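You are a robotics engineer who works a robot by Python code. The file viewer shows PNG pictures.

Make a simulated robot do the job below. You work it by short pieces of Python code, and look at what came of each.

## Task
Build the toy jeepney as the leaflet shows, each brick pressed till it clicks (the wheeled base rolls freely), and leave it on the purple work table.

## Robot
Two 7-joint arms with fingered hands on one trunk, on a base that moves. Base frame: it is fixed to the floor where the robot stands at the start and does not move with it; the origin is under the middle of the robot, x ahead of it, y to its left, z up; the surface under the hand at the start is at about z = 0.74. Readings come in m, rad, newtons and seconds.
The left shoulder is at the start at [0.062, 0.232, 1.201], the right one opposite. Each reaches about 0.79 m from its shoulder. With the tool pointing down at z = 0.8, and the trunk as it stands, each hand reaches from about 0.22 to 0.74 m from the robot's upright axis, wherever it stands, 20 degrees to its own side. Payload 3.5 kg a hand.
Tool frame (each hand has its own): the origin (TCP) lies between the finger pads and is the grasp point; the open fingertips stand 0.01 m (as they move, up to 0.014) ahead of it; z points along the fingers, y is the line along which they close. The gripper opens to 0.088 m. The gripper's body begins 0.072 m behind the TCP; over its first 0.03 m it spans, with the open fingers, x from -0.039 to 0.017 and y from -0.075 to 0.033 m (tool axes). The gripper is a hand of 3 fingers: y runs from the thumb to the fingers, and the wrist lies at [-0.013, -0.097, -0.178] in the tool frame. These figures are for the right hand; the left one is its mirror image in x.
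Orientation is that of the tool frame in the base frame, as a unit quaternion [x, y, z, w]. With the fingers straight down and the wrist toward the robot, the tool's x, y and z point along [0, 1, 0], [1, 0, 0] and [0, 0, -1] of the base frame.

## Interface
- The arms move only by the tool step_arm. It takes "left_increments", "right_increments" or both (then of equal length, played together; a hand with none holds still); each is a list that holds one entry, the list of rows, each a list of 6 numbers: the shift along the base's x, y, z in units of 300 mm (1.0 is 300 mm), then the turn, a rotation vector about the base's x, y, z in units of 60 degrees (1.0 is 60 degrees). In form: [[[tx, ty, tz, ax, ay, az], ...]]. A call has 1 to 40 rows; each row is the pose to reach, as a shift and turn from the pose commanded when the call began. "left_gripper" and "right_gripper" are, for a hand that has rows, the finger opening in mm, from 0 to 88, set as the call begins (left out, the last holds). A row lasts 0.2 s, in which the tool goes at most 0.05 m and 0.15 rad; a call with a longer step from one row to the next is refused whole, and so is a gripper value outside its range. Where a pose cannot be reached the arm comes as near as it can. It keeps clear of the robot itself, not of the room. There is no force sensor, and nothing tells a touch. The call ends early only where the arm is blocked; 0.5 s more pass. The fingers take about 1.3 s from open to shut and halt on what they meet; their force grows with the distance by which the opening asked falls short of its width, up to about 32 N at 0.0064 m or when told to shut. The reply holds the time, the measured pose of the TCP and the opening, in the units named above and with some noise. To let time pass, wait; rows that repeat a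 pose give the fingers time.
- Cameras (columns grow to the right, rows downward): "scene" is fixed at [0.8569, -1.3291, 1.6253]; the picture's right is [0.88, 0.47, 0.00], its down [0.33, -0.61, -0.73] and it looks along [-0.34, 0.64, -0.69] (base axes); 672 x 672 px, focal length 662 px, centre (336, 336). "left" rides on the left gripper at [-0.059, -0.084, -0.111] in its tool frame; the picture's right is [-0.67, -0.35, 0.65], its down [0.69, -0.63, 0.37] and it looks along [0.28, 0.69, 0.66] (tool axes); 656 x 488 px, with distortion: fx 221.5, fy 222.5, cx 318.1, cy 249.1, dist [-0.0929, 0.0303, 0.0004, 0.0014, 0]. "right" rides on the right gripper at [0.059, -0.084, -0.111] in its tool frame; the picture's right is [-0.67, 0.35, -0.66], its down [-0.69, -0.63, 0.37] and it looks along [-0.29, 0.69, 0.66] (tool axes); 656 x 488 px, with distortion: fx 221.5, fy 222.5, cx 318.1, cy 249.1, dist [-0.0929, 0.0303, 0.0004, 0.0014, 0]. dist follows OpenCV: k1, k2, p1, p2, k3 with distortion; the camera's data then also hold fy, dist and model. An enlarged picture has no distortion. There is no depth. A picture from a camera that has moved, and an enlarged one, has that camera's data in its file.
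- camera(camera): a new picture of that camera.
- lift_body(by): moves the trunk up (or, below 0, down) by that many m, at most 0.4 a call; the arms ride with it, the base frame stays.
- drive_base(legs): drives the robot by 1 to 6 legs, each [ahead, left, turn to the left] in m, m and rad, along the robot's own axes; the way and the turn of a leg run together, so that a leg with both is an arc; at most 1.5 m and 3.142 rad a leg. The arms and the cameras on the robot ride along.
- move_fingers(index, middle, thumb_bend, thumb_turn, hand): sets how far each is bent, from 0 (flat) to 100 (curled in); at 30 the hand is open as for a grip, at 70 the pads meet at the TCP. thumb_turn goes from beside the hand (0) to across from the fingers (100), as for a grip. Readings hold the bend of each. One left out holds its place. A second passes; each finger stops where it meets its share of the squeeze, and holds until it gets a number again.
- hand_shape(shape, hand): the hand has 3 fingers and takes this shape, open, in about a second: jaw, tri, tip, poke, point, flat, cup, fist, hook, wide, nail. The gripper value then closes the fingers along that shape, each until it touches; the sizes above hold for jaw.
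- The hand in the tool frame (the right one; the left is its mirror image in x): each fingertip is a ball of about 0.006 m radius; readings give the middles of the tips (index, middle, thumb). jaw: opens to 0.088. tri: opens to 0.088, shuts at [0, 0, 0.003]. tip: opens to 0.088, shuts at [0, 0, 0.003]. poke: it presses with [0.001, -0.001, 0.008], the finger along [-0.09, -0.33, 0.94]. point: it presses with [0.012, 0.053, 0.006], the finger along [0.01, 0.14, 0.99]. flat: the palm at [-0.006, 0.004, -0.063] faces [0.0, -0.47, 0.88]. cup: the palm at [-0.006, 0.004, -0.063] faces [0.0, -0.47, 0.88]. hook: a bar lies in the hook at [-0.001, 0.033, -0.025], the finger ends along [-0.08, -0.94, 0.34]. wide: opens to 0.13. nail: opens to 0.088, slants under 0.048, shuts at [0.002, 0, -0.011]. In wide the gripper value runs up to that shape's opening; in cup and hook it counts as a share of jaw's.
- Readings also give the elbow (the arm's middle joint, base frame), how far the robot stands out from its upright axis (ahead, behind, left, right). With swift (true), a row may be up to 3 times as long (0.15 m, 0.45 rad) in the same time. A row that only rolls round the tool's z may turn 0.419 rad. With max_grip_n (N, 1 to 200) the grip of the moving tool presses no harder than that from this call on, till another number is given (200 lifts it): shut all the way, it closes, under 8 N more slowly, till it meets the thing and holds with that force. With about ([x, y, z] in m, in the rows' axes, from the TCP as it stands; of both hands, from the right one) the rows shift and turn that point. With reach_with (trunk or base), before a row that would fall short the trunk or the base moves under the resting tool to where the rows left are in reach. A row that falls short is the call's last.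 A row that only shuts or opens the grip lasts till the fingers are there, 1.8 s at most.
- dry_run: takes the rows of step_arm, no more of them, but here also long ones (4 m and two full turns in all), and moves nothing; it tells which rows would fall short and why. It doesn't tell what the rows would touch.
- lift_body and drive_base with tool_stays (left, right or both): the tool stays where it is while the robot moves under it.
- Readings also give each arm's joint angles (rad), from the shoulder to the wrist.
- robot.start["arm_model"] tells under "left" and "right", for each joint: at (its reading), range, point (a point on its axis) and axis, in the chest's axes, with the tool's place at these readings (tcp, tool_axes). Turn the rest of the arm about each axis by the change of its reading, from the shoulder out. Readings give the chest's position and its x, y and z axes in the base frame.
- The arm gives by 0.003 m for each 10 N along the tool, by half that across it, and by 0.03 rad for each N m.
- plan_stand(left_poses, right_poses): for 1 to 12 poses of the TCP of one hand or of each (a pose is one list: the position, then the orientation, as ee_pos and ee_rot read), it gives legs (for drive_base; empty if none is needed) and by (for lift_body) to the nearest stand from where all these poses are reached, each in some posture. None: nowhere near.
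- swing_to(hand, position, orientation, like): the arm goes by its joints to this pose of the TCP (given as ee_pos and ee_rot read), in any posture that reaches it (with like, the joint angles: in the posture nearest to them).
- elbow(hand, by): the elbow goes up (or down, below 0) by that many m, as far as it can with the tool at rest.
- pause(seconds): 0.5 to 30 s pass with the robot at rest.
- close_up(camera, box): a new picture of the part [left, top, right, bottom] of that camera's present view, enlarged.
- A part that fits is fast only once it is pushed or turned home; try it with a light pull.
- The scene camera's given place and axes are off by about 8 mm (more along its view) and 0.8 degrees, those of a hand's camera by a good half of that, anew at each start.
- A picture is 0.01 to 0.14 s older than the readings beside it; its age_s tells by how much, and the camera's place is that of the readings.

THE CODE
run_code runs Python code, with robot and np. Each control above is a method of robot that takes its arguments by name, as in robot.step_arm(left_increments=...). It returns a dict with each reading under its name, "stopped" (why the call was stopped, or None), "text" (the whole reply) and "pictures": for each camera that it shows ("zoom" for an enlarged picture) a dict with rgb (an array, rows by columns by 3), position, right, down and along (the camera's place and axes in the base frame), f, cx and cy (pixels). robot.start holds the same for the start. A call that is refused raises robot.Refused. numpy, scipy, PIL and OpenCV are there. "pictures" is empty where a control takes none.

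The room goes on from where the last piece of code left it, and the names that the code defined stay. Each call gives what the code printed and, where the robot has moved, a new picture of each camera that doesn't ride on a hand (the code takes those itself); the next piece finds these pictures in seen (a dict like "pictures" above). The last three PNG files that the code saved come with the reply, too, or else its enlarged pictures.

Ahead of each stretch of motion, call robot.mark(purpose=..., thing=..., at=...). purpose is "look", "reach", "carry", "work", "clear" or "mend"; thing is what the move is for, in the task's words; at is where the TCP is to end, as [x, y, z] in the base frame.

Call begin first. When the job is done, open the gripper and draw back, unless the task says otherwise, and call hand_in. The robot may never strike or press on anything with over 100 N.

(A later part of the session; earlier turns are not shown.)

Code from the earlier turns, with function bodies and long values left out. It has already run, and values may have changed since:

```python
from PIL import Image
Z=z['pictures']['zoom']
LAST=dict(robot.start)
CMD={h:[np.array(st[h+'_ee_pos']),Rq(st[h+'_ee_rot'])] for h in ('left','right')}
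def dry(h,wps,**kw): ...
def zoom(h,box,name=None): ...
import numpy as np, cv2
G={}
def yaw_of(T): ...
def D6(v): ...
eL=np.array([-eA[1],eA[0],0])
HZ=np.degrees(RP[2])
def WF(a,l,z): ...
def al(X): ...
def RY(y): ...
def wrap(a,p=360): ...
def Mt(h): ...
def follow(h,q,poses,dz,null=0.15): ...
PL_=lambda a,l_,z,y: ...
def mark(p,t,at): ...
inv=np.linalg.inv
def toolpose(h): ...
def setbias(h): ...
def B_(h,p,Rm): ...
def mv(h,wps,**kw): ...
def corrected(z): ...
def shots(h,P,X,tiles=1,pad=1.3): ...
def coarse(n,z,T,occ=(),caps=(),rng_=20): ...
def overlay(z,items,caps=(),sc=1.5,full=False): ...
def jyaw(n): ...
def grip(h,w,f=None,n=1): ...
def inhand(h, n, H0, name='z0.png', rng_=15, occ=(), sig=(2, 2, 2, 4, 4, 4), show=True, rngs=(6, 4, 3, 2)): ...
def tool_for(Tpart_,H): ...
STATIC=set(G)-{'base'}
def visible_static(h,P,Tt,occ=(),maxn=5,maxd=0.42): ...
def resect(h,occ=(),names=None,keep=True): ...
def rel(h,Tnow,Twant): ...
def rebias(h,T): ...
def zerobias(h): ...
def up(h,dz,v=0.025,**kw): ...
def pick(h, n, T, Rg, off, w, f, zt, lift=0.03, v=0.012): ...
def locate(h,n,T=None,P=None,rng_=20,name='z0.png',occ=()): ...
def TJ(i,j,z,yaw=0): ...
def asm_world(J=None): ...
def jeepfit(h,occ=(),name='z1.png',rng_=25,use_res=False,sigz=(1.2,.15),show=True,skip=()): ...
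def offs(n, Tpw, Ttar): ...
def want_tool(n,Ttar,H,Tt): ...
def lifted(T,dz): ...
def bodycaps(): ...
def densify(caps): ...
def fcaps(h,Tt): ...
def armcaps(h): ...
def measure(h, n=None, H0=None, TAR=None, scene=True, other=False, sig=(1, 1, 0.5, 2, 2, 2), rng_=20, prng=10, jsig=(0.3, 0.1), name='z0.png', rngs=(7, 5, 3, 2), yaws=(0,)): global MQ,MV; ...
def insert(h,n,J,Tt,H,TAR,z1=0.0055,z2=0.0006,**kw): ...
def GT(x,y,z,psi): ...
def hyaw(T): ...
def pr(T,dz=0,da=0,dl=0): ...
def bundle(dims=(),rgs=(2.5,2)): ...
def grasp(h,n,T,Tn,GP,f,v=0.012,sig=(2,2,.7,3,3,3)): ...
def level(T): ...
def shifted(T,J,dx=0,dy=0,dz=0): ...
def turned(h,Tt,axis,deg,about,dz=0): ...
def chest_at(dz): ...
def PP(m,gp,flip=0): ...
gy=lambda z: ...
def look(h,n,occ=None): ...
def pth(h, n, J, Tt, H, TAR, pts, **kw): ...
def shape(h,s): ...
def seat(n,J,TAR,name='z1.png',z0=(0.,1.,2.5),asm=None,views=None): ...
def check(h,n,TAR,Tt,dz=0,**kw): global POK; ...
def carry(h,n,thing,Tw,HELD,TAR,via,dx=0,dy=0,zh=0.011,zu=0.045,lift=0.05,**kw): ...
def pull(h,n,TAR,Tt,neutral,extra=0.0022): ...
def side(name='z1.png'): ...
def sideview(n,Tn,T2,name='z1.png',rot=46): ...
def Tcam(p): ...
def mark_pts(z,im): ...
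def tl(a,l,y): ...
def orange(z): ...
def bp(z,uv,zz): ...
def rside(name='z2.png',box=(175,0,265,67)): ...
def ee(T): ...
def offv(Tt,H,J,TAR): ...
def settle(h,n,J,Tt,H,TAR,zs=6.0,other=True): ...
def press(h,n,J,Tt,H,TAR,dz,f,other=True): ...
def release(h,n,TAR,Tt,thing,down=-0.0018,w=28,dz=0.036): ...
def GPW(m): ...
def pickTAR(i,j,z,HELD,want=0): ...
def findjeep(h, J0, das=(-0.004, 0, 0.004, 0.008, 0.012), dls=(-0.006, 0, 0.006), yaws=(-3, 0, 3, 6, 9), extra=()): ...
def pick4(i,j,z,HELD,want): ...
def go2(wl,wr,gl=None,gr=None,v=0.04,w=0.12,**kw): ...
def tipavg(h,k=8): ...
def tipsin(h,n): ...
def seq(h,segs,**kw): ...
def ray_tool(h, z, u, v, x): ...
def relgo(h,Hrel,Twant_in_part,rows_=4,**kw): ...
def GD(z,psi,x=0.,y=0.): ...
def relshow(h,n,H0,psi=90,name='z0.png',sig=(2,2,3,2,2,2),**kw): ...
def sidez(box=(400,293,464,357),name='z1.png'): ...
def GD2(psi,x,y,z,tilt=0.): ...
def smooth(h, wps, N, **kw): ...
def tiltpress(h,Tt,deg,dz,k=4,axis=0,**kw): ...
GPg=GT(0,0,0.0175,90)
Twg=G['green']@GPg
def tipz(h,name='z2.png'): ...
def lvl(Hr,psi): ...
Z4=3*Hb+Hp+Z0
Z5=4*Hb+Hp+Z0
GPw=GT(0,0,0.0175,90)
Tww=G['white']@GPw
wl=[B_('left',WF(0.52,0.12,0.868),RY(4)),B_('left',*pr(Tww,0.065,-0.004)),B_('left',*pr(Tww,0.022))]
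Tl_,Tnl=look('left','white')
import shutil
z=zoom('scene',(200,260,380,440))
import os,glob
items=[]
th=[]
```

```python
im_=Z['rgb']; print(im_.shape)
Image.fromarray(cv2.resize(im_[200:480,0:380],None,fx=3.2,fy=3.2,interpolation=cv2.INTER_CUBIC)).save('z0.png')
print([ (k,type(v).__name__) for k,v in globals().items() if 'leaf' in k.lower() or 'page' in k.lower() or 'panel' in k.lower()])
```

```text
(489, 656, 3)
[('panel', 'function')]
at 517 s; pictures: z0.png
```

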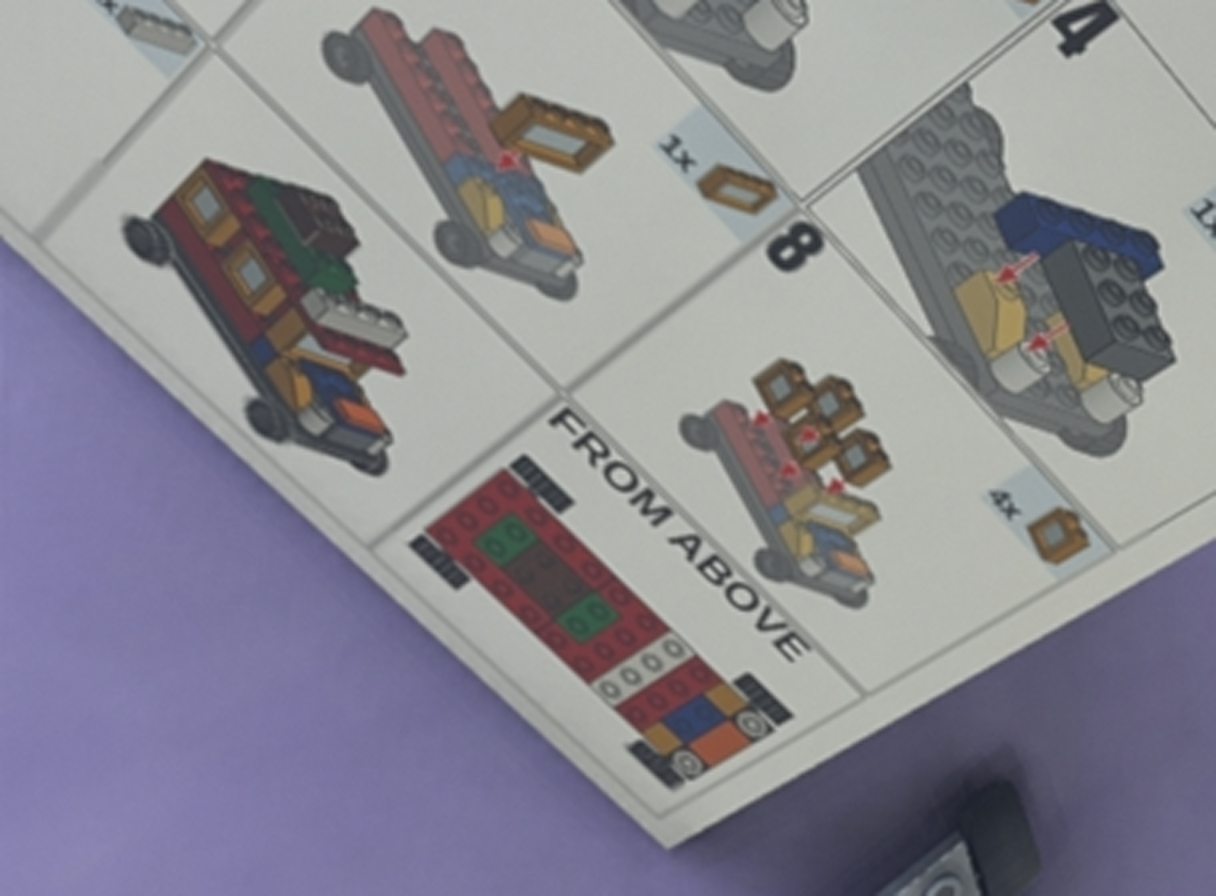

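```python
n='white'; mark('reach','white 1x4 brick',(Tnl@GPw)[:3,3])
Tw,HELD=grasp('left',n,Tl_,Tnl,GPw,12)
r=measure('left',None,None,None,name='z1.png')
```

```text
left at [ 0.2493 -0.6334  0.7589] err mm [ 0.3 -0.1  1. ] deg [ 0.23 -0.29  0.02] grip 0.0302
grip 0.0118 tips [[-0.0051, 0.0121, 0.0029], [0.009, 0.0136, 0.0028], [0.0005, -0.0121, 0.0033]] bend [64.0, 64.0, 65.0, 100.0] t 519.8
white in hand: change mm/deg [-0.58  1.74  0.78  0.67  0.27  0.18] sd [0.04 0.11 0.14 0.13 0.13 0.12] fit 172 0.25 0.91
jeep [0.4441 0.0603 0.7715] yaw 94.66 moved [-0.31  0.17 -0.15  0.02  0.   -0.06] q [0 1] |  sj:2590/2735,0.26
   tool [0.5689 0.1332 0.7581] cmd-true [ 1.74 -0.74 -0.25] cmd-read [ 0.36  0.02 -1.02]
at 520 s; pictures: scene, z0.png, z1.png
```

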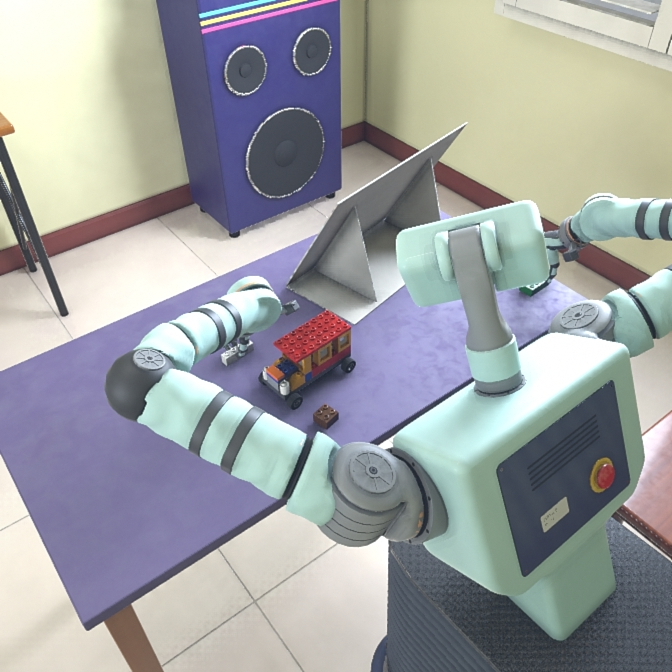

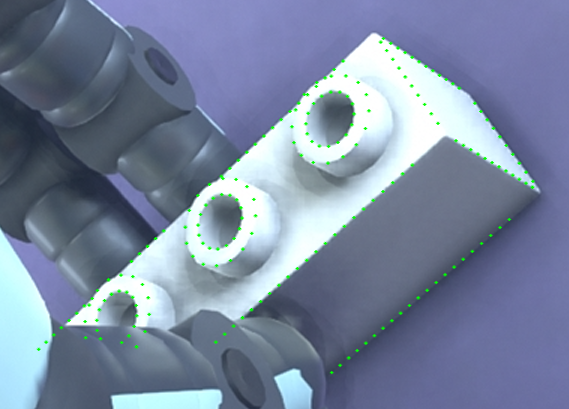

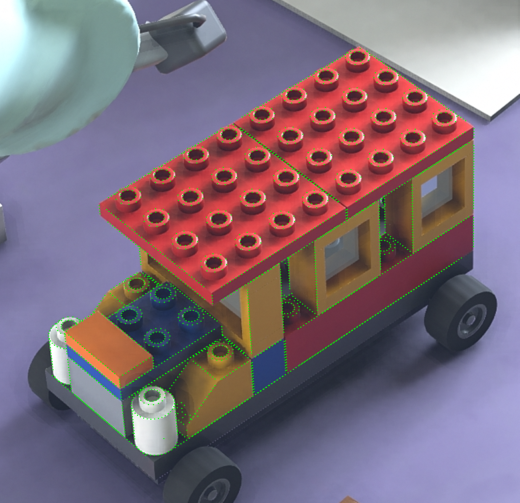

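```python
TAR=min([TJ(6,1.5,Z4,y) for y in (90,270)],key=lambda T_:abs(wrap(hyaw(G['base']@T_@inv(HELD))+86)))
J,Tt,H=carry('left',n,'white 1x4 brick',Tw,HELD,TAR,[(WF(0.505,0.125,0.885),RY(-50))],zh=0.011,zu=0.03,lift=0.09,other=False)
```

```text
place yaw -85.1
left at [ 0.3828 -0.6406  0.8644] err mm [-2.   0.3 -1.2] deg [0.07 0.02 0.28] grip 0.0118
   true [0.4431 0.0861 0.8638] miss mm [ 0.2  0.2 -1.3] [-0.03 -0.04  0.26] elbow [0.3  0.43 1.01] q [ 2.1  1.3 -1.2  2.   2.5 -1.2 -0.1]
jeep [0.4439 0.0603 0.7716] yaw 94.63 moved [-0.47  0.16 -0.12 -0.02  0.04 -0.08] q [0.83 0.87] |  lj:850/882,0.29 lj:1294/1384,0.32 lj:1291/1404,0.29 lp:173/180,0.22 sj:2388/2536,0.30 sp:223/239,0.19
   tool [0.4441 0.0868 0.8639] cmd-true [-1.25 -0.93  1.65] cmd-read [-1.93 -0.51  1.16]
   in hand [-0.89  1.29 17.64] change [-0.19 -0.3  -0.64  0.21 -0.98 -1.55] sd [0.04 0.08 0.11 0.11 0.1  0.09]
   >> white off mm [-1.33 -0.94 10.62] deg [-0.19 -1.02  1.83]
at 524 s; pictures: scene, z1.png
```

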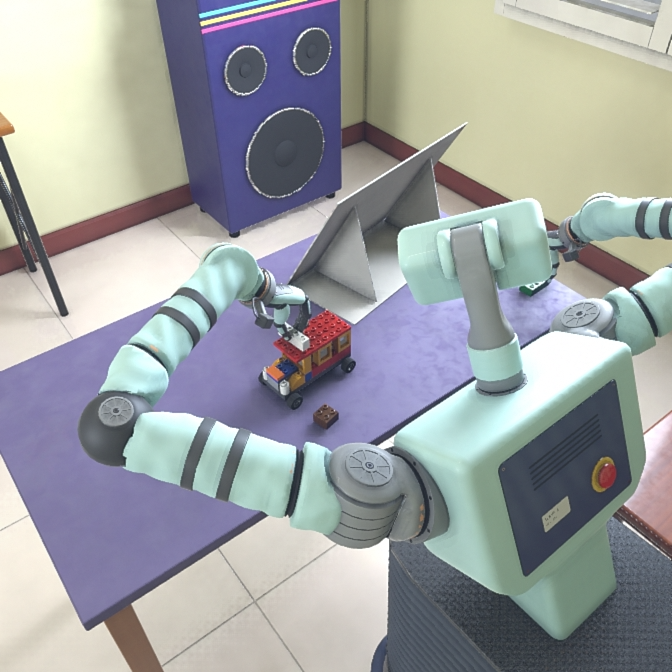

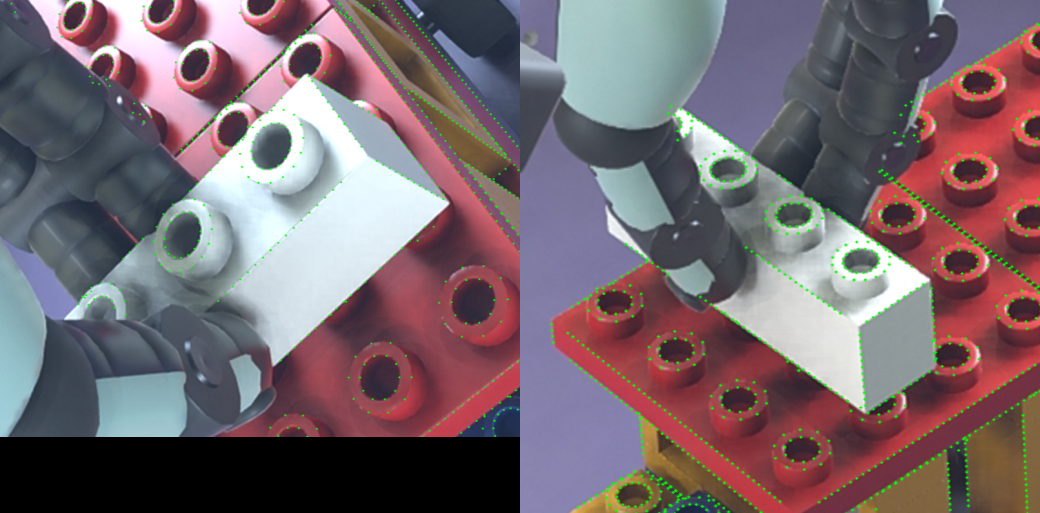

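```python
J,Tt,H=settle('left',n,J,Tt,H,TAR,zs=6.0,other=False)
```

```text
grip 0.0118 q [ 2.06  1.3  -1.23  1.96  2.45 -1.23 -0.09]
jeep [0.444  0.0602 0.7715] yaw 94.6 moved [ 0.08 -0.03 -0.18 -0.05  0.03 -0.03] q [0.84 0.88] |  lj:838/873,0.29 lj:1294/1384,0.32 lj:1297/1431,0.31 lp:172/183,0.21 sj:2323/2487,0.30 sp:210/227,0.18
   tool [0.4427 0.0855 0.8596] cmd-true [-1.39 -0.63  1.36] cmd-read [-0.46 -0.91 -0.24]
   in hand [-0.87  1.33 17.73] change [ 0.02  0.04  0.09  0.01 -0.   -0.02] sd [0.04 0.07 0.1  0.12 0.1  0.09]
   >> white off mm [0.03 0.34 6.28] deg [-0.11 -0.23 -0.09]
grip 0.0117 q [ 2.05  1.31 -1.23  1.97  2.44 -1.22 -0.09]
jeep [0.4438 0.0611 0.7716] yaw 94.62 moved [-0.17  0.9  -0.08 -0.01  0.06  0.01] q [0.82 0.87] |  lj:862/923,0.32 lj:1303/1413,0.34 lj:1338/1463,0.31 lp:174/182,0.23 sj:2301/2457,0.30 sp:211/232,0.15
   tool [0.4425 0.0867 0.8564] cmd-true [-1.27 -1.52  0.06] cmd-read [-0.44 -2.03  0.18]
   in hand [-0.92  1.36 17.39] change [-0.07 -0.08 -0.34 -0.65  0.14 -0.14] sd [0.04 0.07 0.1  0.12 0.1  0.09]
   >> white off mm [0.02 0.03 3.33] deg [0.83 0.21 0.04]
at 527 s; pictures: scene, z0.png, z1.png
```

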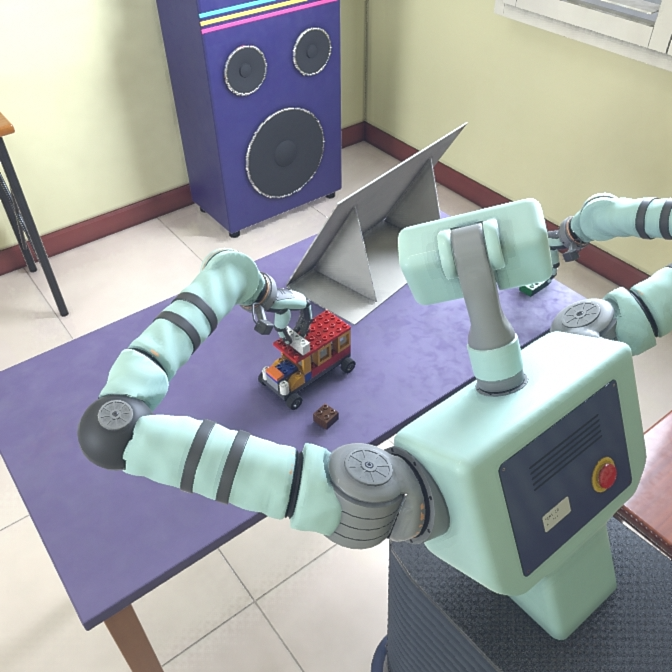

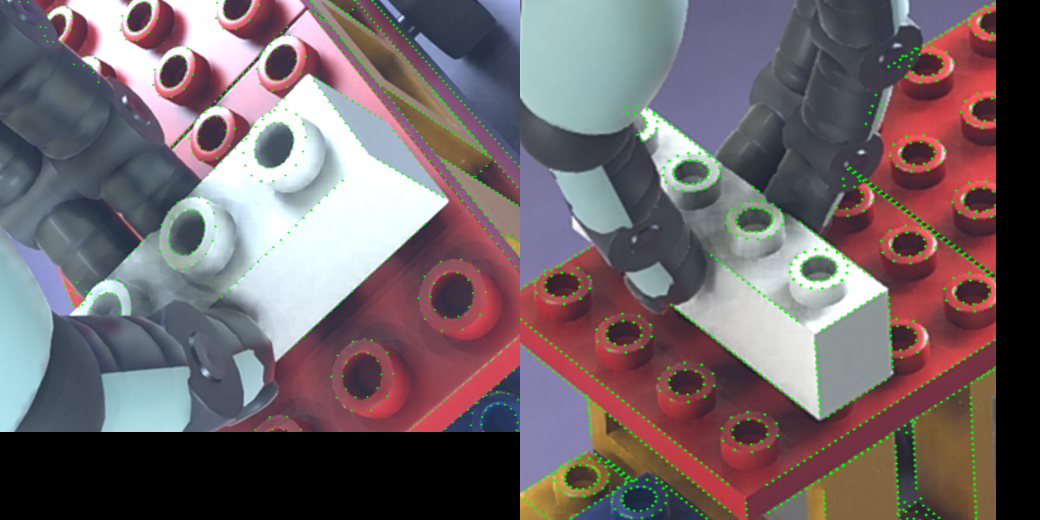

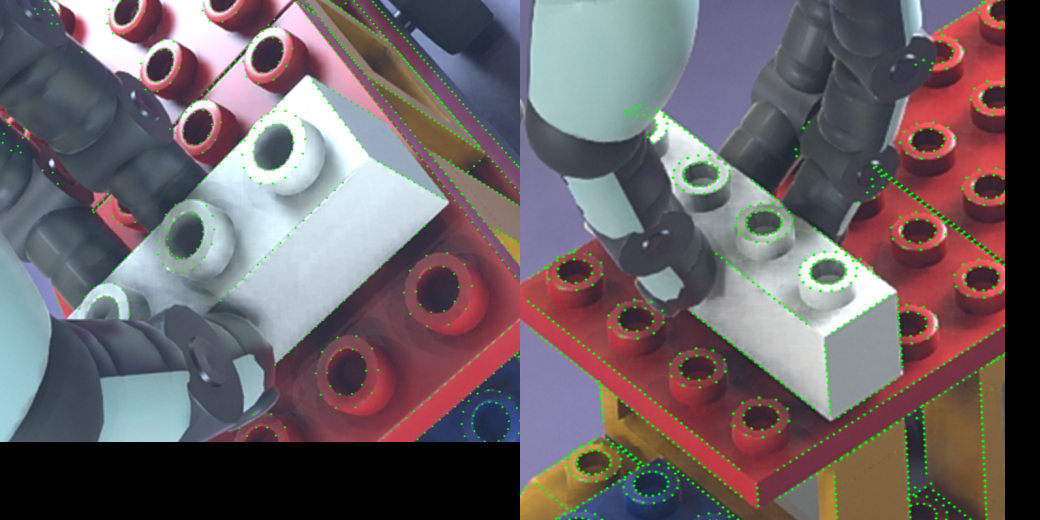

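```python
mark('work','white 1x4 brick',Tt[:3,3]-[0,0,0.0033])
J,Tt,H=press('left',n,J,Tt,H,TAR,-0.0095,22,other=False)
```

```text
left at [ 0.3853 -0.64    0.8522] err mm [-1.2  0.7  5.2] deg [0.21 0.01 0.39] grip 0.0108
jeep [0.444  0.0599 0.7713] yaw 94.63 moved [ 0.22 -1.18 -0.39 -0.02 -0.    0.01] q [0.82 0.86] |  lj:890/945,0.25 lj:1342/1447,0.31 lj:1326/1453,0.31 lp:177/188,0.19 sj:2309/2449,0.28 sp:216/238,0.16
   tool [0.4431 0.0855 0.8515] cmd-true [-1.75 -0.49 -4.51] cmd-read [-1.41  0.18 -5.21]
   in hand [-1.37  1.47 16.12] change [-1.02  1.49  0.08 -0.1   0.15  0.07] sd [0.04 0.08 0.1  0.12 0.1  0.09]
   SEAT white z 0.0 xy [0.01 0.02] tilt [ 0.03  0.13 -0.04] corners [ 0.07  0.08 -0.07 -0.06] fit 353 394 0.18
at 528 s; pictures: scene, z0.png, z1.png
```

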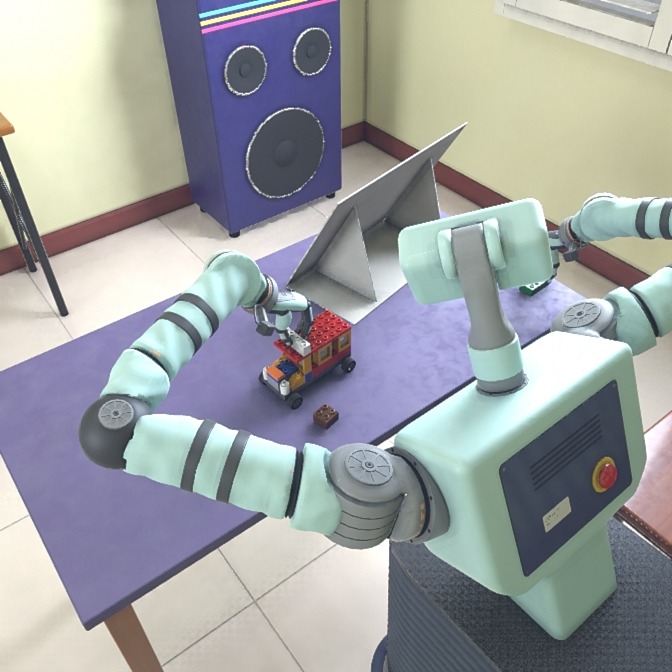

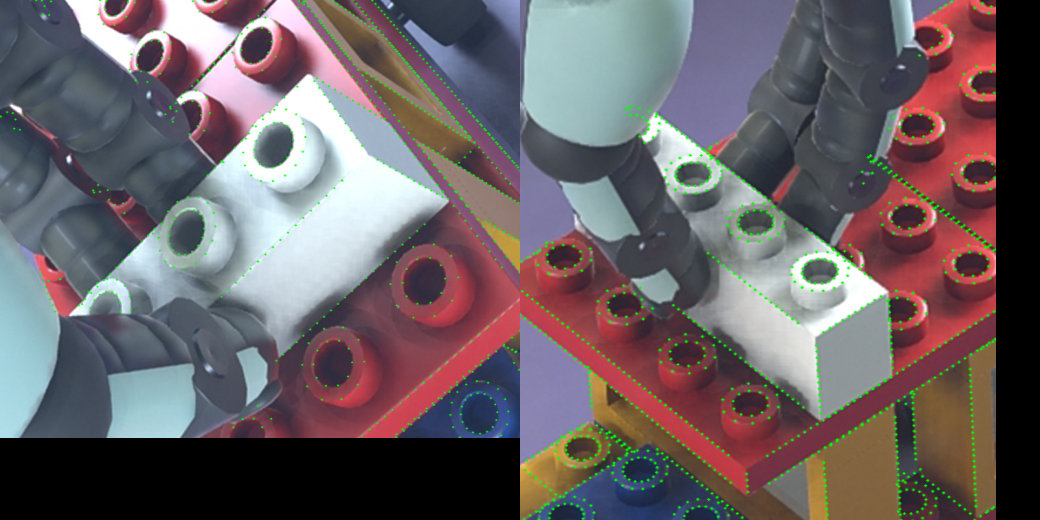

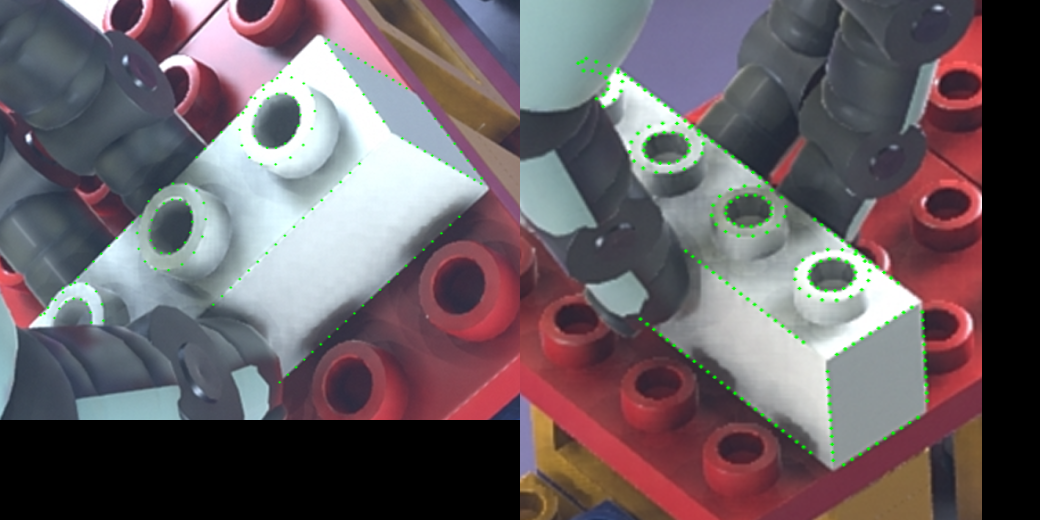

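```python
J,Tt,H=pull('left',n,TAR,Tt,0.0013,extra=0.0035)
```

```text
left at [ 0.3853 -0.6413  0.8553] err mm [-1.2 -0.6 -1. ] deg [-0.01  0.05  0.17] grip 0.0103
jeep [0.4435 0.0612 0.7726] yaw 94.08 moved [-0.5   1.27  0.88  0.52 -0.79 -0.55] q [0.81 0.81] |  lj:804/879,0.29 lj:1219/1354,0.32 lj:1308/1455,0.29 lp:172/194,0.23 sj:2321/2462,0.29 sp:211/233,0.17
   tool [0.4425 0.0862 0.8543] cmd-true [-1.15 -1.11  1.98] cmd-read [-0.9  -1.02  1.01]
   in hand [-1.88  1.41 17.46] change [-1.52 -1.5  -1.96  0.4   1.03  0.56] sd [0.04 0.07 0.1  0.12 0.1  0.09]
   SEAT white z 0.02 xy [0.   0.01] tilt [ 0.04  0.15 -0.02] corners [ 0.1   0.11 -0.07 -0.05] fit 350 383 0.19
at 529 s; pictures: scene, z0.png, z1.png
```

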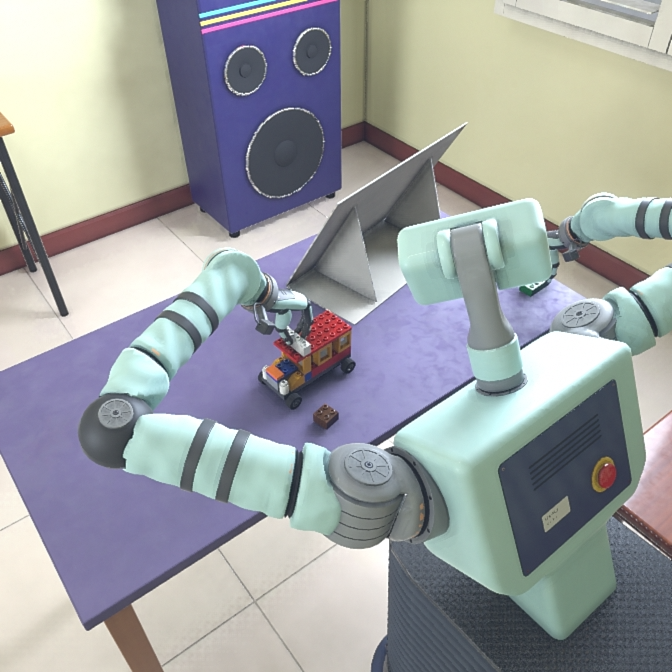

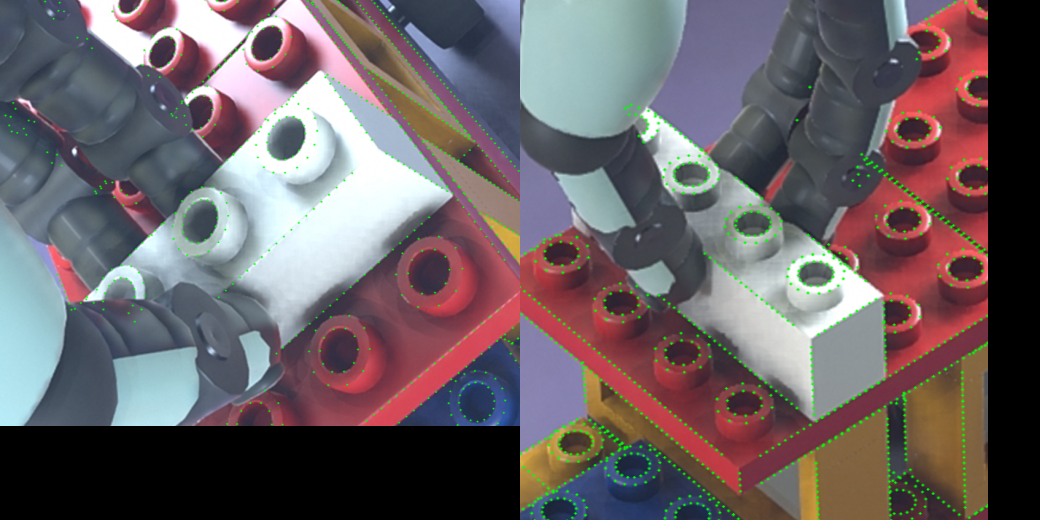

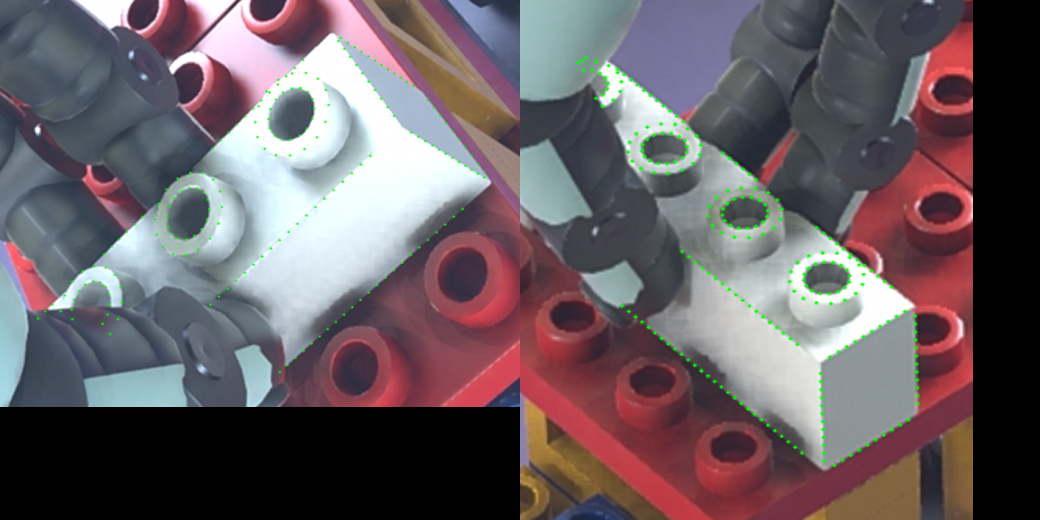

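```python
release('left',n,TAR,Tt,'white 1x4 brick',down=-0.0020,dz=0.030,w=28)
r=measure('left',None,None,None)
# plan the rest
GPb=GT(0,0,0.0150,90); Twb=G['brown']@GPb; print('brown pick yaw',hyaw(Twb))
TG=pickTAR(2.5,1.5,Z4,inv(GPg),0); Tpg=G['base']@TG@GPg
TB=pick4(2.5,1.5,Z5,inv(GPb),0); Tpb=G['base']@TB@GPb
print(al(Tpg[:3,3]),hyaw(Tpg),al(Tpb[:3,3]),hyaw(Tpb))
```

```text
left at [ 0.3867 -0.6419  0.8538] err mm [ 0.2 -1.2 -0.5] deg [-0.01  0.05  0.06] grip 0.011
grip 0.0284 tips [[-0.0049, 0.0186, 0.0025], [0.0103, 0.0205, 0.0025], [0.0006, -0.0212, 0.0038]] bend [58.0, 58.0, 57.0, 100.0] t 531.4
left at [ 0.3841 -0.6411  0.8831] err mm [-2.4 -0.4 -1.2] deg [-0.03 -0.06  0.17] grip 0.0286
jeep [0.4408 0.0583 0.7717] yaw 93.46 moved [-2.71 -2.93 -0.03  0.04  0.05 -0.62] q [0.2 1. ] |  lj:347/1208,0.83 lj:591/1778,0.79 lj:660/1771,0.85 sj:915/2886,0.82
   tool [0.4427 0.0858 0.8819] cmd-true [-1.35 -0.78  2.39] cmd-read [-2.08 -1.31  1.21]
brown pick yaw 11.280322801549602
[0.44580788 0.0292955  0.8533    ] 4.084808509636133 [0.44580788 0.0292955  0.87      ] 4.084808509636133
at 532 s; pictures: scene, z0.png
```

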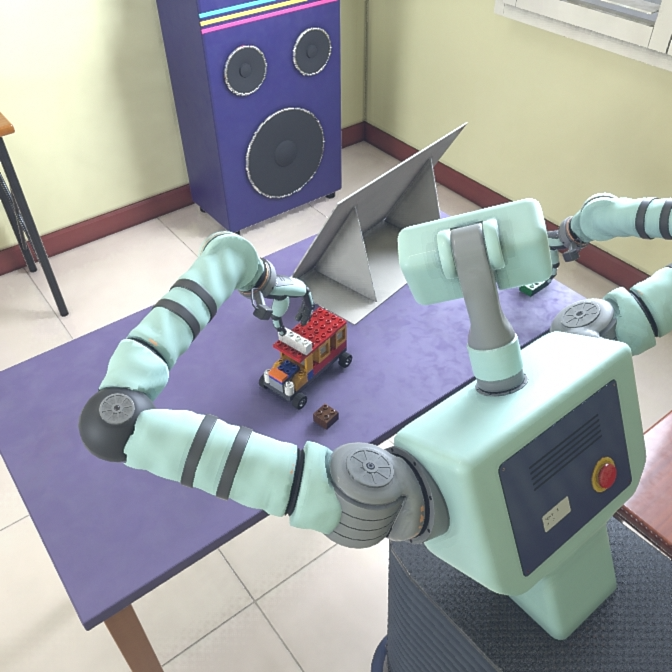

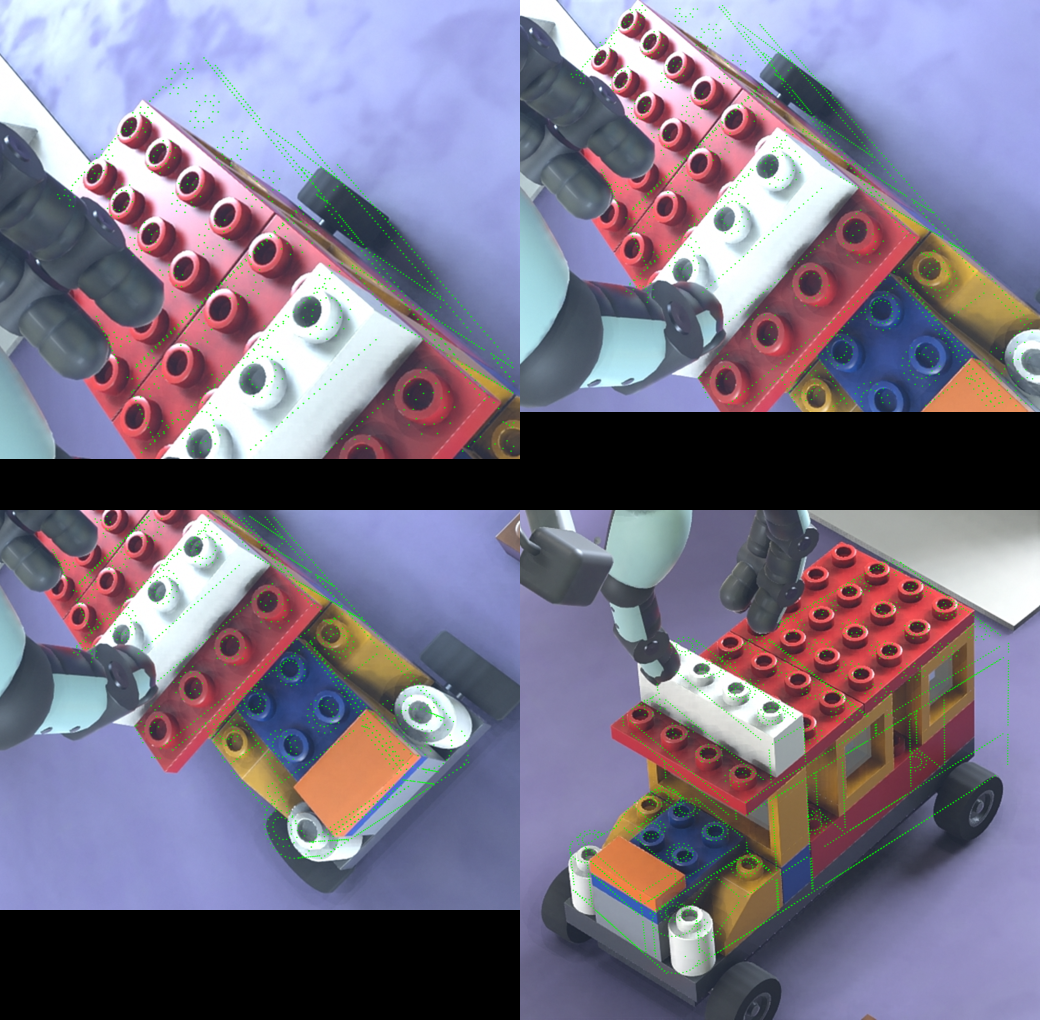

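```python
r=measure('left',None,None,None,yaws=(6,8,10,12,14),rng_=30)
r=measure('left',None,None,None)
print(al(G['base'][:3,3]),wrap(np.degrees(yaw_of(G['base']))-HZ))
```

```text
jeep [0.4477 0.0605 0.7716] yaw 103.16 moved [ 4.14 -0.75 -0.13  0.02  0.05  9.07] q [0.75 1.  ] |  lj:950/1053,0.41 lj:1510/1715,0.39 lj:1552/1793,0.33 sj:2624/2764,0.30
   tool [0.4431 0.0866 0.8825] cmd-true [-1.73 -1.57  1.82] cmd-read [-2.08 -1.31  1.21]
jeep [0.4476 0.0605 0.7716] yaw 103.17 moved [-0.02  0.02 -0.11  0.02  0.04  0.01] q [0.76 1.  ] |  lj:917/1021,0.37 lj:1454/1674,0.37 lj:1637/1853,0.33 sj:2615/2764,0.30
   tool [0.443  0.0866 0.8825] cmd-true [-1.72 -1.59  1.8 ] cmd-read [-2.08 -1.31  1.21]
[0.4476405  0.06048009 0.7717    ] 103.16677324758297
at 532 s; pictures: z0.png
```

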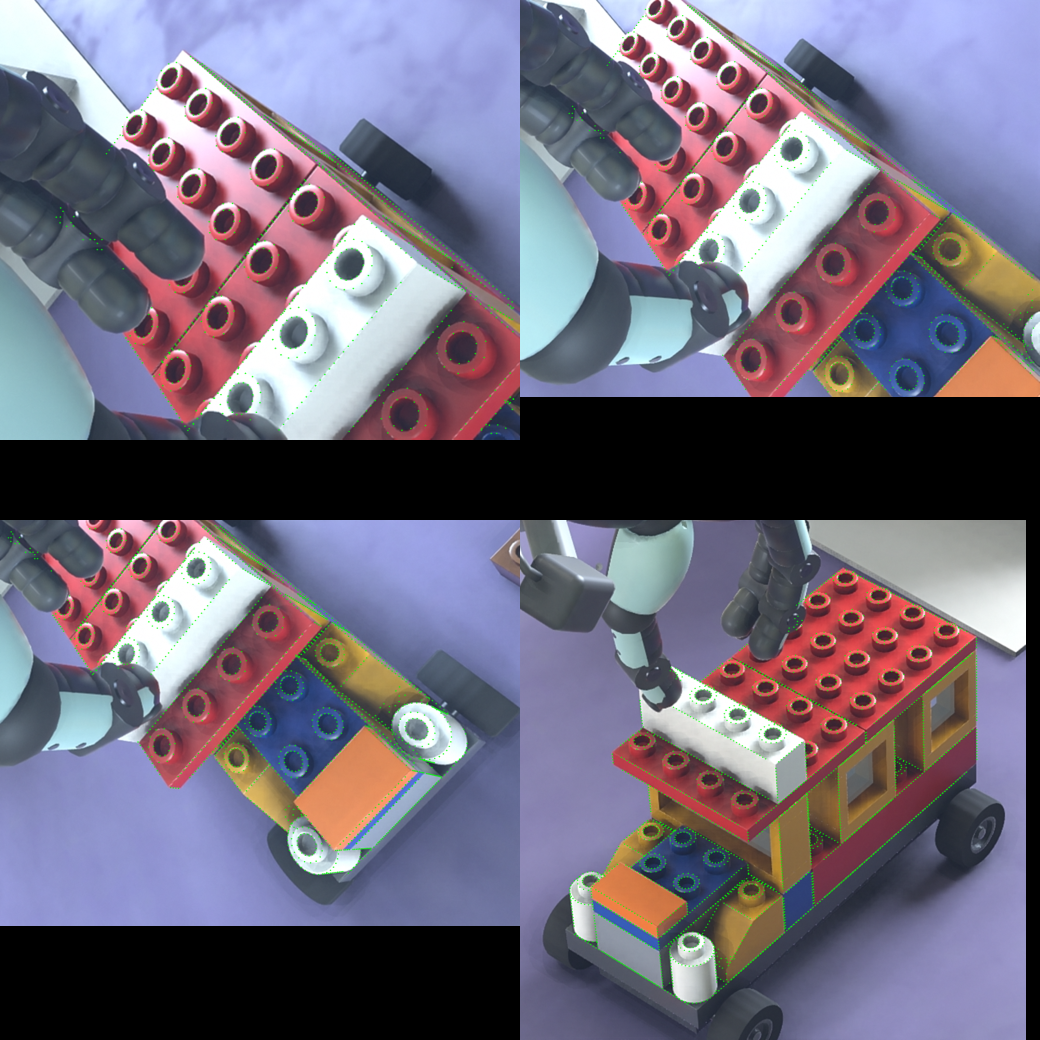

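```python
n='green'; Tr_,Tnr=look('right',n); G[n]=Tnr; STATIC.discard(n)
Tw=Tnr@GPg
mark('reach','green 2x4 brick',Tw[:3,3])
wl=[(CMD['left'][0]+[0,0,0.015]+eL*0.03,CMD['left'][1]),(WF(0.44,0.29,0.91),RY(-75))]
print(dry('left',wl))
go2(wl,[rel('right',Tr_,Tw)],None,None,v=0.035)
grip('right',0,14)
HELD,z=inhand('right',n,inv(GPg),sig=(2,2,.7,3,3,3))
```

```text
green at [ 0.3547 -0.4725  0.74  ] yaw -88.14 moved mm [ 0.9 -2.1] -0.14 fit [370.     0.21   0.97]
resect ['green'] res [0.22] sd [0.24 0.22 0.21 0.08 0.09 0.07]
   true [ 0.3555 -0.4701  0.777 ] | cam-true [ 0.9 -2.1 -0. ] | read-true [0.7 0.4 0.6] | cmd-true [1.2 0.7 1. ] rot [-0.02  0.02  0.11]
green at [ 0.3538 -0.4704  0.74  ] yaw -88.04 moved mm [-0.  0.] -0.04 fit [372.     0.21   0.96]
every row is in reach
left [0.4404 0.2907 0.9088] err [-0.7 -0.4 -1.2] [-0.11  0.01 -0.02] grip 0.0286 [[-0.0055, 0.0201, 0.0035], [0.0103, 0.0205, 0.0025], [0.0006, -0.0212, 0.0038]] q [ 2.   1.8 -1.2  1.8  2.8 -1.6 -0.3]
right [ 0.3553 -0.4706  0.7577] err [ 0.1  0.9 -0.8] [-0.07 -0.02  0.22] grip 0.0452 [[0.0052, 0.0296, 0.0027], [-0.0095, 0.0286, 0.0027], [-0.0003, -0.0303, 0.0016]] q [ 1.6  2.5 -1.5  2.3  1.9 -0.5  0.3]
grip 0.0292 tips [[0.0049, 0.0196, 0.0037], [-0.0093, 0.0192, 0.0024], [0.0001, -0.0219, 0.0024]] bend [59.0, 58.0, 55.0, 100.0] t 536.3
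green in hand: change mm/deg [-0.31 -0.36 -0.13  0.35 -0.11  0.94] sd [0.05 0.11 0.12 0.14 0.12 0.09] fit 297 0.24 0.96
at 536 s; pictures: scene, z0.png
```

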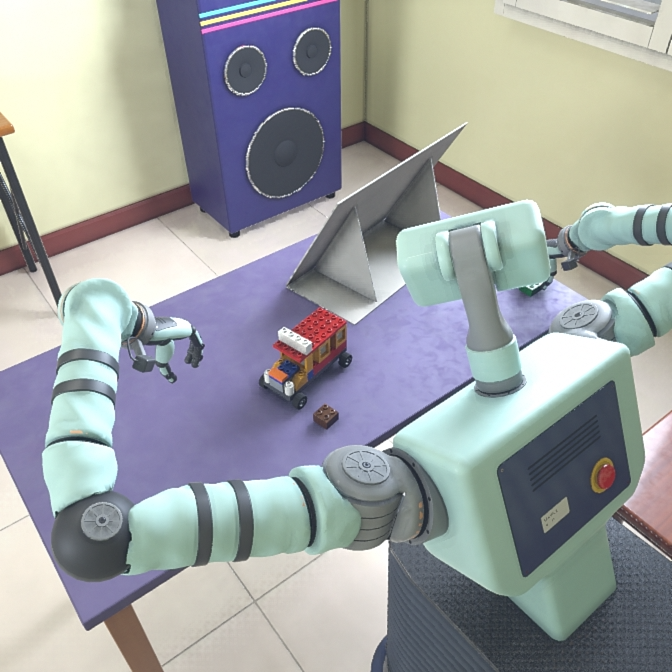

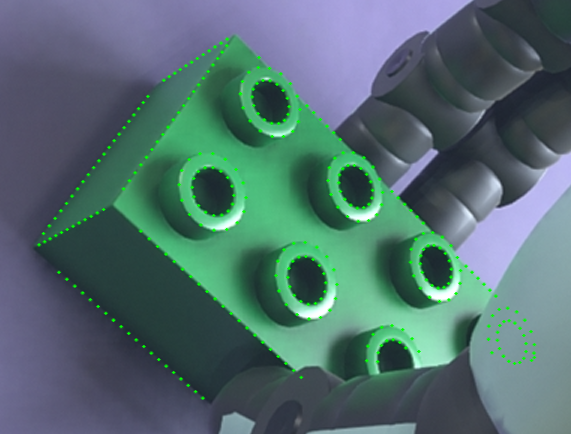

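```python
TAR=pickTAR(2.5,1.5,Z4,HELD,10)
J,Tt,H=carry('right',n,'green 2x4 brick',Tw,HELD,TAR,[(WF(0.385,-0.27,0.85),RY(8)),(WF(0.42,-0.075,0.885),RY(12))],zh=0.011,zu=0.028,lift=0.045,other=False)
```

```text
place yaw 14.1
right at [ 0.3917 -0.585   0.8609] err mm [-1.  -0.8 -1.8] deg [ 0.05 -0.36 -0.11] grip 0.0271
   true [0.4564 0.0306 0.8601] miss mm [ 1.3  0.9 -4.1] [ 0.04 -0.46 -0.03] elbow [ 0.38 -0.28  0.97] q [ 2.1  0.7 -1.   2.   1.9 -2.1  2.1]
jeep [0.4477 0.0605 0.7716] yaw 103.18 moved [ 0.01 -0.01 -0.14 -0.01  0.01  0.02] q [0.84 0.95] |  rj:892/914,0.24 rj:1512/1645,0.32 rj:1312/1438,0.35 rp:295/306,0.24 sj:2319/2482,0.32 sp:331/372,0.26
   tool [0.4569 0.0309 0.8612] cmd-true [ 1.02 -0.22  1.5 ] cmd-read [-0.59 -1.12  1.77]
   in hand [-1.28  0.29 17.19] change [-0.57  0.85 -0.17  0.85 -2.29 -0.46] sd [0.05 0.08 0.1  0.12 0.1  0.08]
   >> green off mm [0.17 2.56 8.31] deg [-1.25 -2.38  0.4 ]
at 541 s; pictures: scene, z1.png
```

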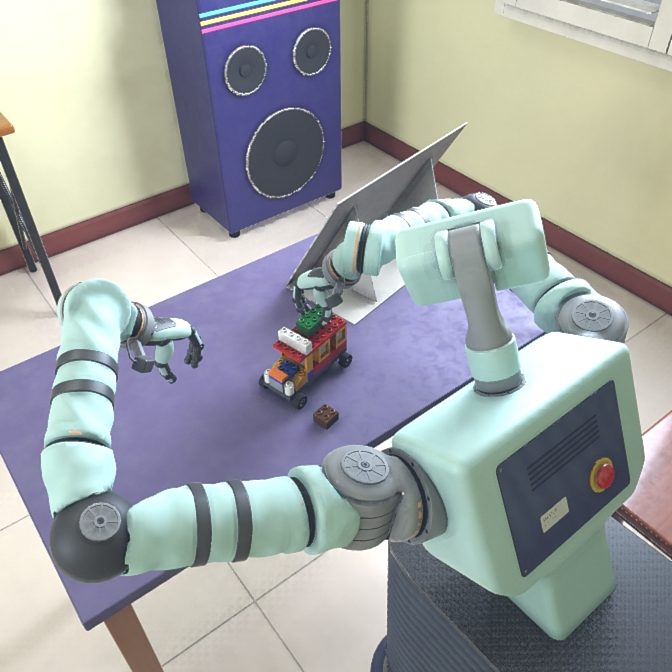

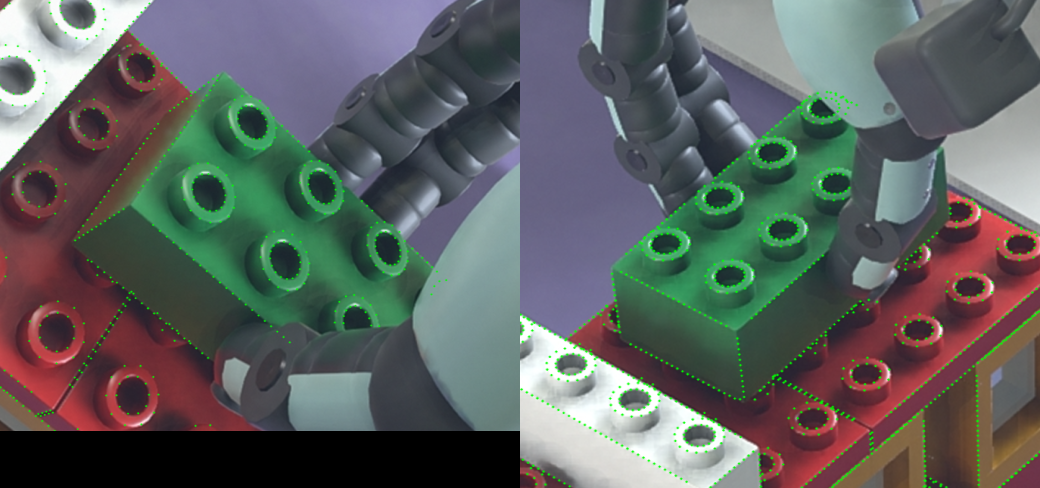

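```python
J,Tt,H=settle('right',n,J,Tt,H,TAR,zs=6.3,other=False)
```

```text
grip 0.0271 q [ 2.02  0.75 -1.    2.02  1.83 -2.09  2.11]
jeep [0.4476 0.0606 0.7716] yaw 103.19 moved [-0.02  0.11 -0.09  0.01  0.02  0.01] q [0.85 0.95] |  rj:843/878,0.28 rj:1552/1679,0.34 rj:1341/1448,0.33 rp:289/295,0.25 sj:2295/2450,0.31 sp:353/379,0.24
   tool [0.4542 0.0283 0.8597] cmd-true [1.03 1.22 1.  ] cmd-read [-0.08  1.04 -0.61]
   in hand [-1.29  0.31 17.19] change [-0.01  0.02  0.   -0.02 -0.03  0.02] sd [0.05 0.08 0.1  0.12 0.1  0.08]
   >> green off mm [ 1.53 -0.27  6.76] deg [ 0.21 -0.18  0.43]
grip 0.0258 q [ 2.02  0.74 -1.02  2.02  1.82 -2.09  2.13]
jeep [0.4472 0.0617 0.7716] yaw 103.31 moved [-0.41  1.17 -0.08 -0.    0.01  0.12] q [0.84 0.93] |  rj:820/848,0.27 rj:1545/1679,0.35 rj:1369/1483,0.33 rp:288/294,0.28 sj:2273/2425,0.33 sp:349/377,0.21
   tool [0.4542 0.0308 0.8559] cmd-true [ 1.04  0.25 -0.14] cmd-read [-0.17  0.46 -1.07]
   in hand [-1.02  0.01 16.84] change [ 0.22 -0.38 -0.36 -0.5   0.29 -0.22] sd [0.05 0.09 0.11 0.12 0.11 0.08]
   >> green off mm [0.11 0.04 3.29] deg [ 0.73  0.06 -0.04]
at 544 s; pictures: scene, z0.png, z1.png
```

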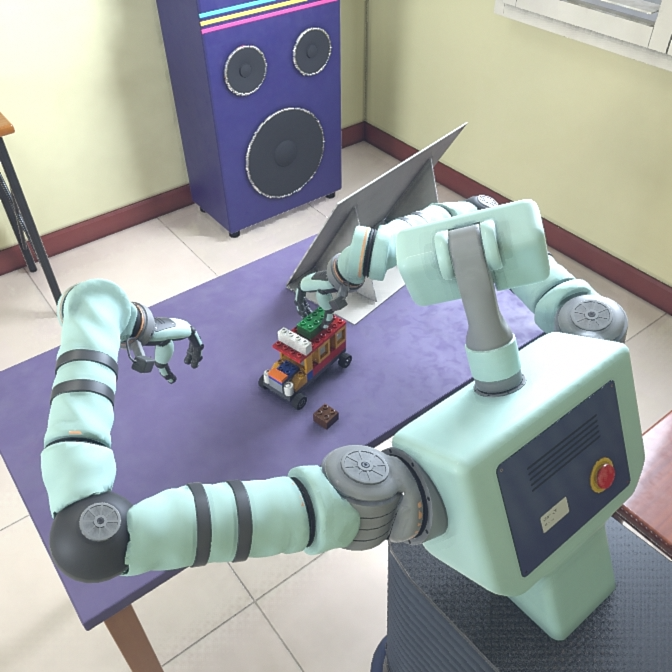

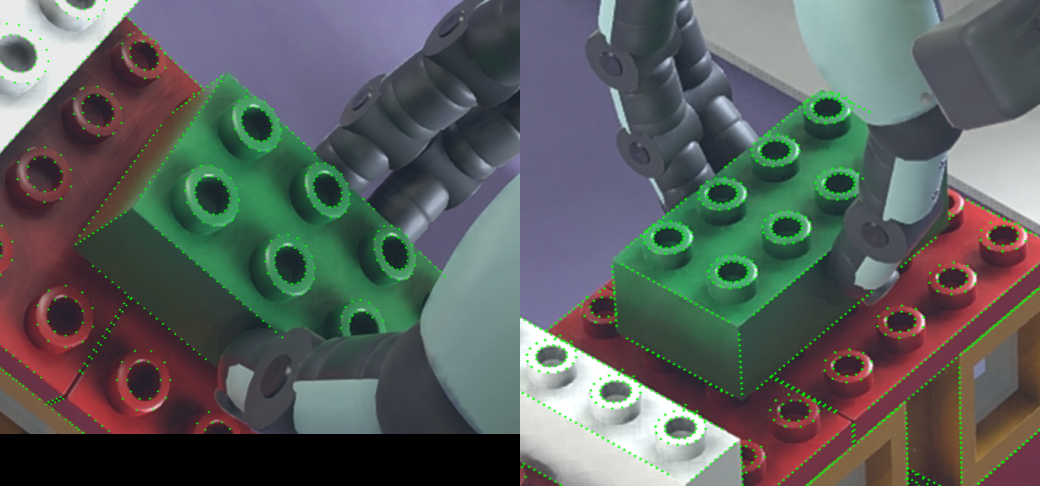

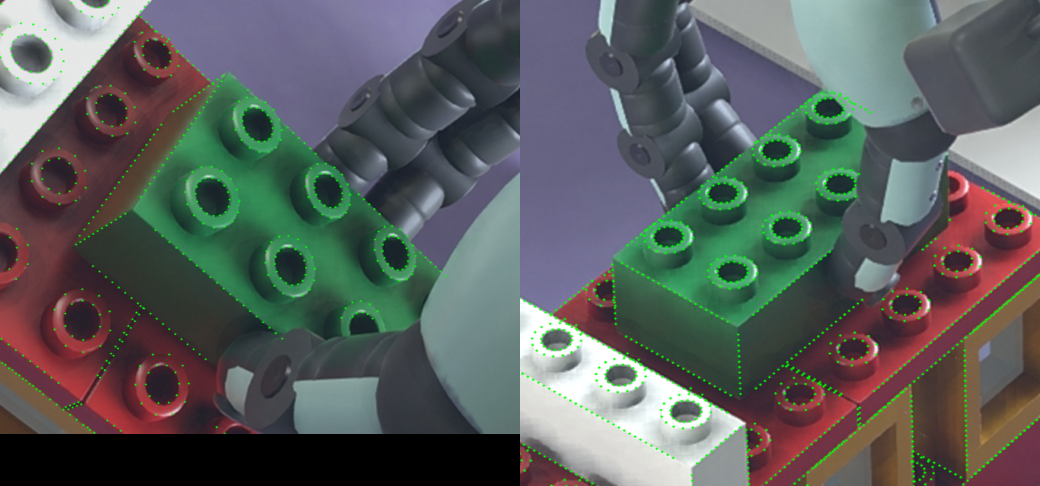

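```python
mark('work','green 2x4 brick',Tt[:3,3]-[0,0,0.0033])
J,Tt,H=press('right',n,J,Tt,H,TAR,-0.012,28,other=False); print(LAST['right_fingertips'])
```

```text
right at [ 0.3953 -0.5855  0.8515] err mm [0.4 0.1 7.8] deg [0.22 0.48 0.23] grip 0.0238
jeep [0.4479 0.0595 0.7713] yaw 103.24 moved [ 0.66 -2.24 -0.39 -0.06  0.01 -0.07] q [0.84 0.86] |  rj:859/900,0.27 rj:1544/1685,0.33 rj:1335/1458,0.35 rp:270/292,0.24 sj:2301/2447,0.33 sp:330/369,0.29
   tool [0.4541 0.0302 0.8507] cmd-true [ 1.28  0.82 -6.96] cmd-read [ 0.32  0.22 -7.77]
   in hand [-2.67  0.18 14.99] change [-1.6  -0.63 -0.43 -0.51 -0.14  0.23] sd [0.06 0.1  0.11 0.13 0.11 0.09]
   SEAT green z 0.09 xy [-0.01 -0.02] tilt [ 0.63  0.07 -0.08] corners [-0.05  0.3  -0.13  0.23] fit 514 597 0.26
[[0.0009, 0.0179, 0.0026], [-0.0107, 0.0179, 0.002], [-0.0008, -0.0202, 0.0024]]
at 546 s; pictures: scene, z0.png, z1.png
```

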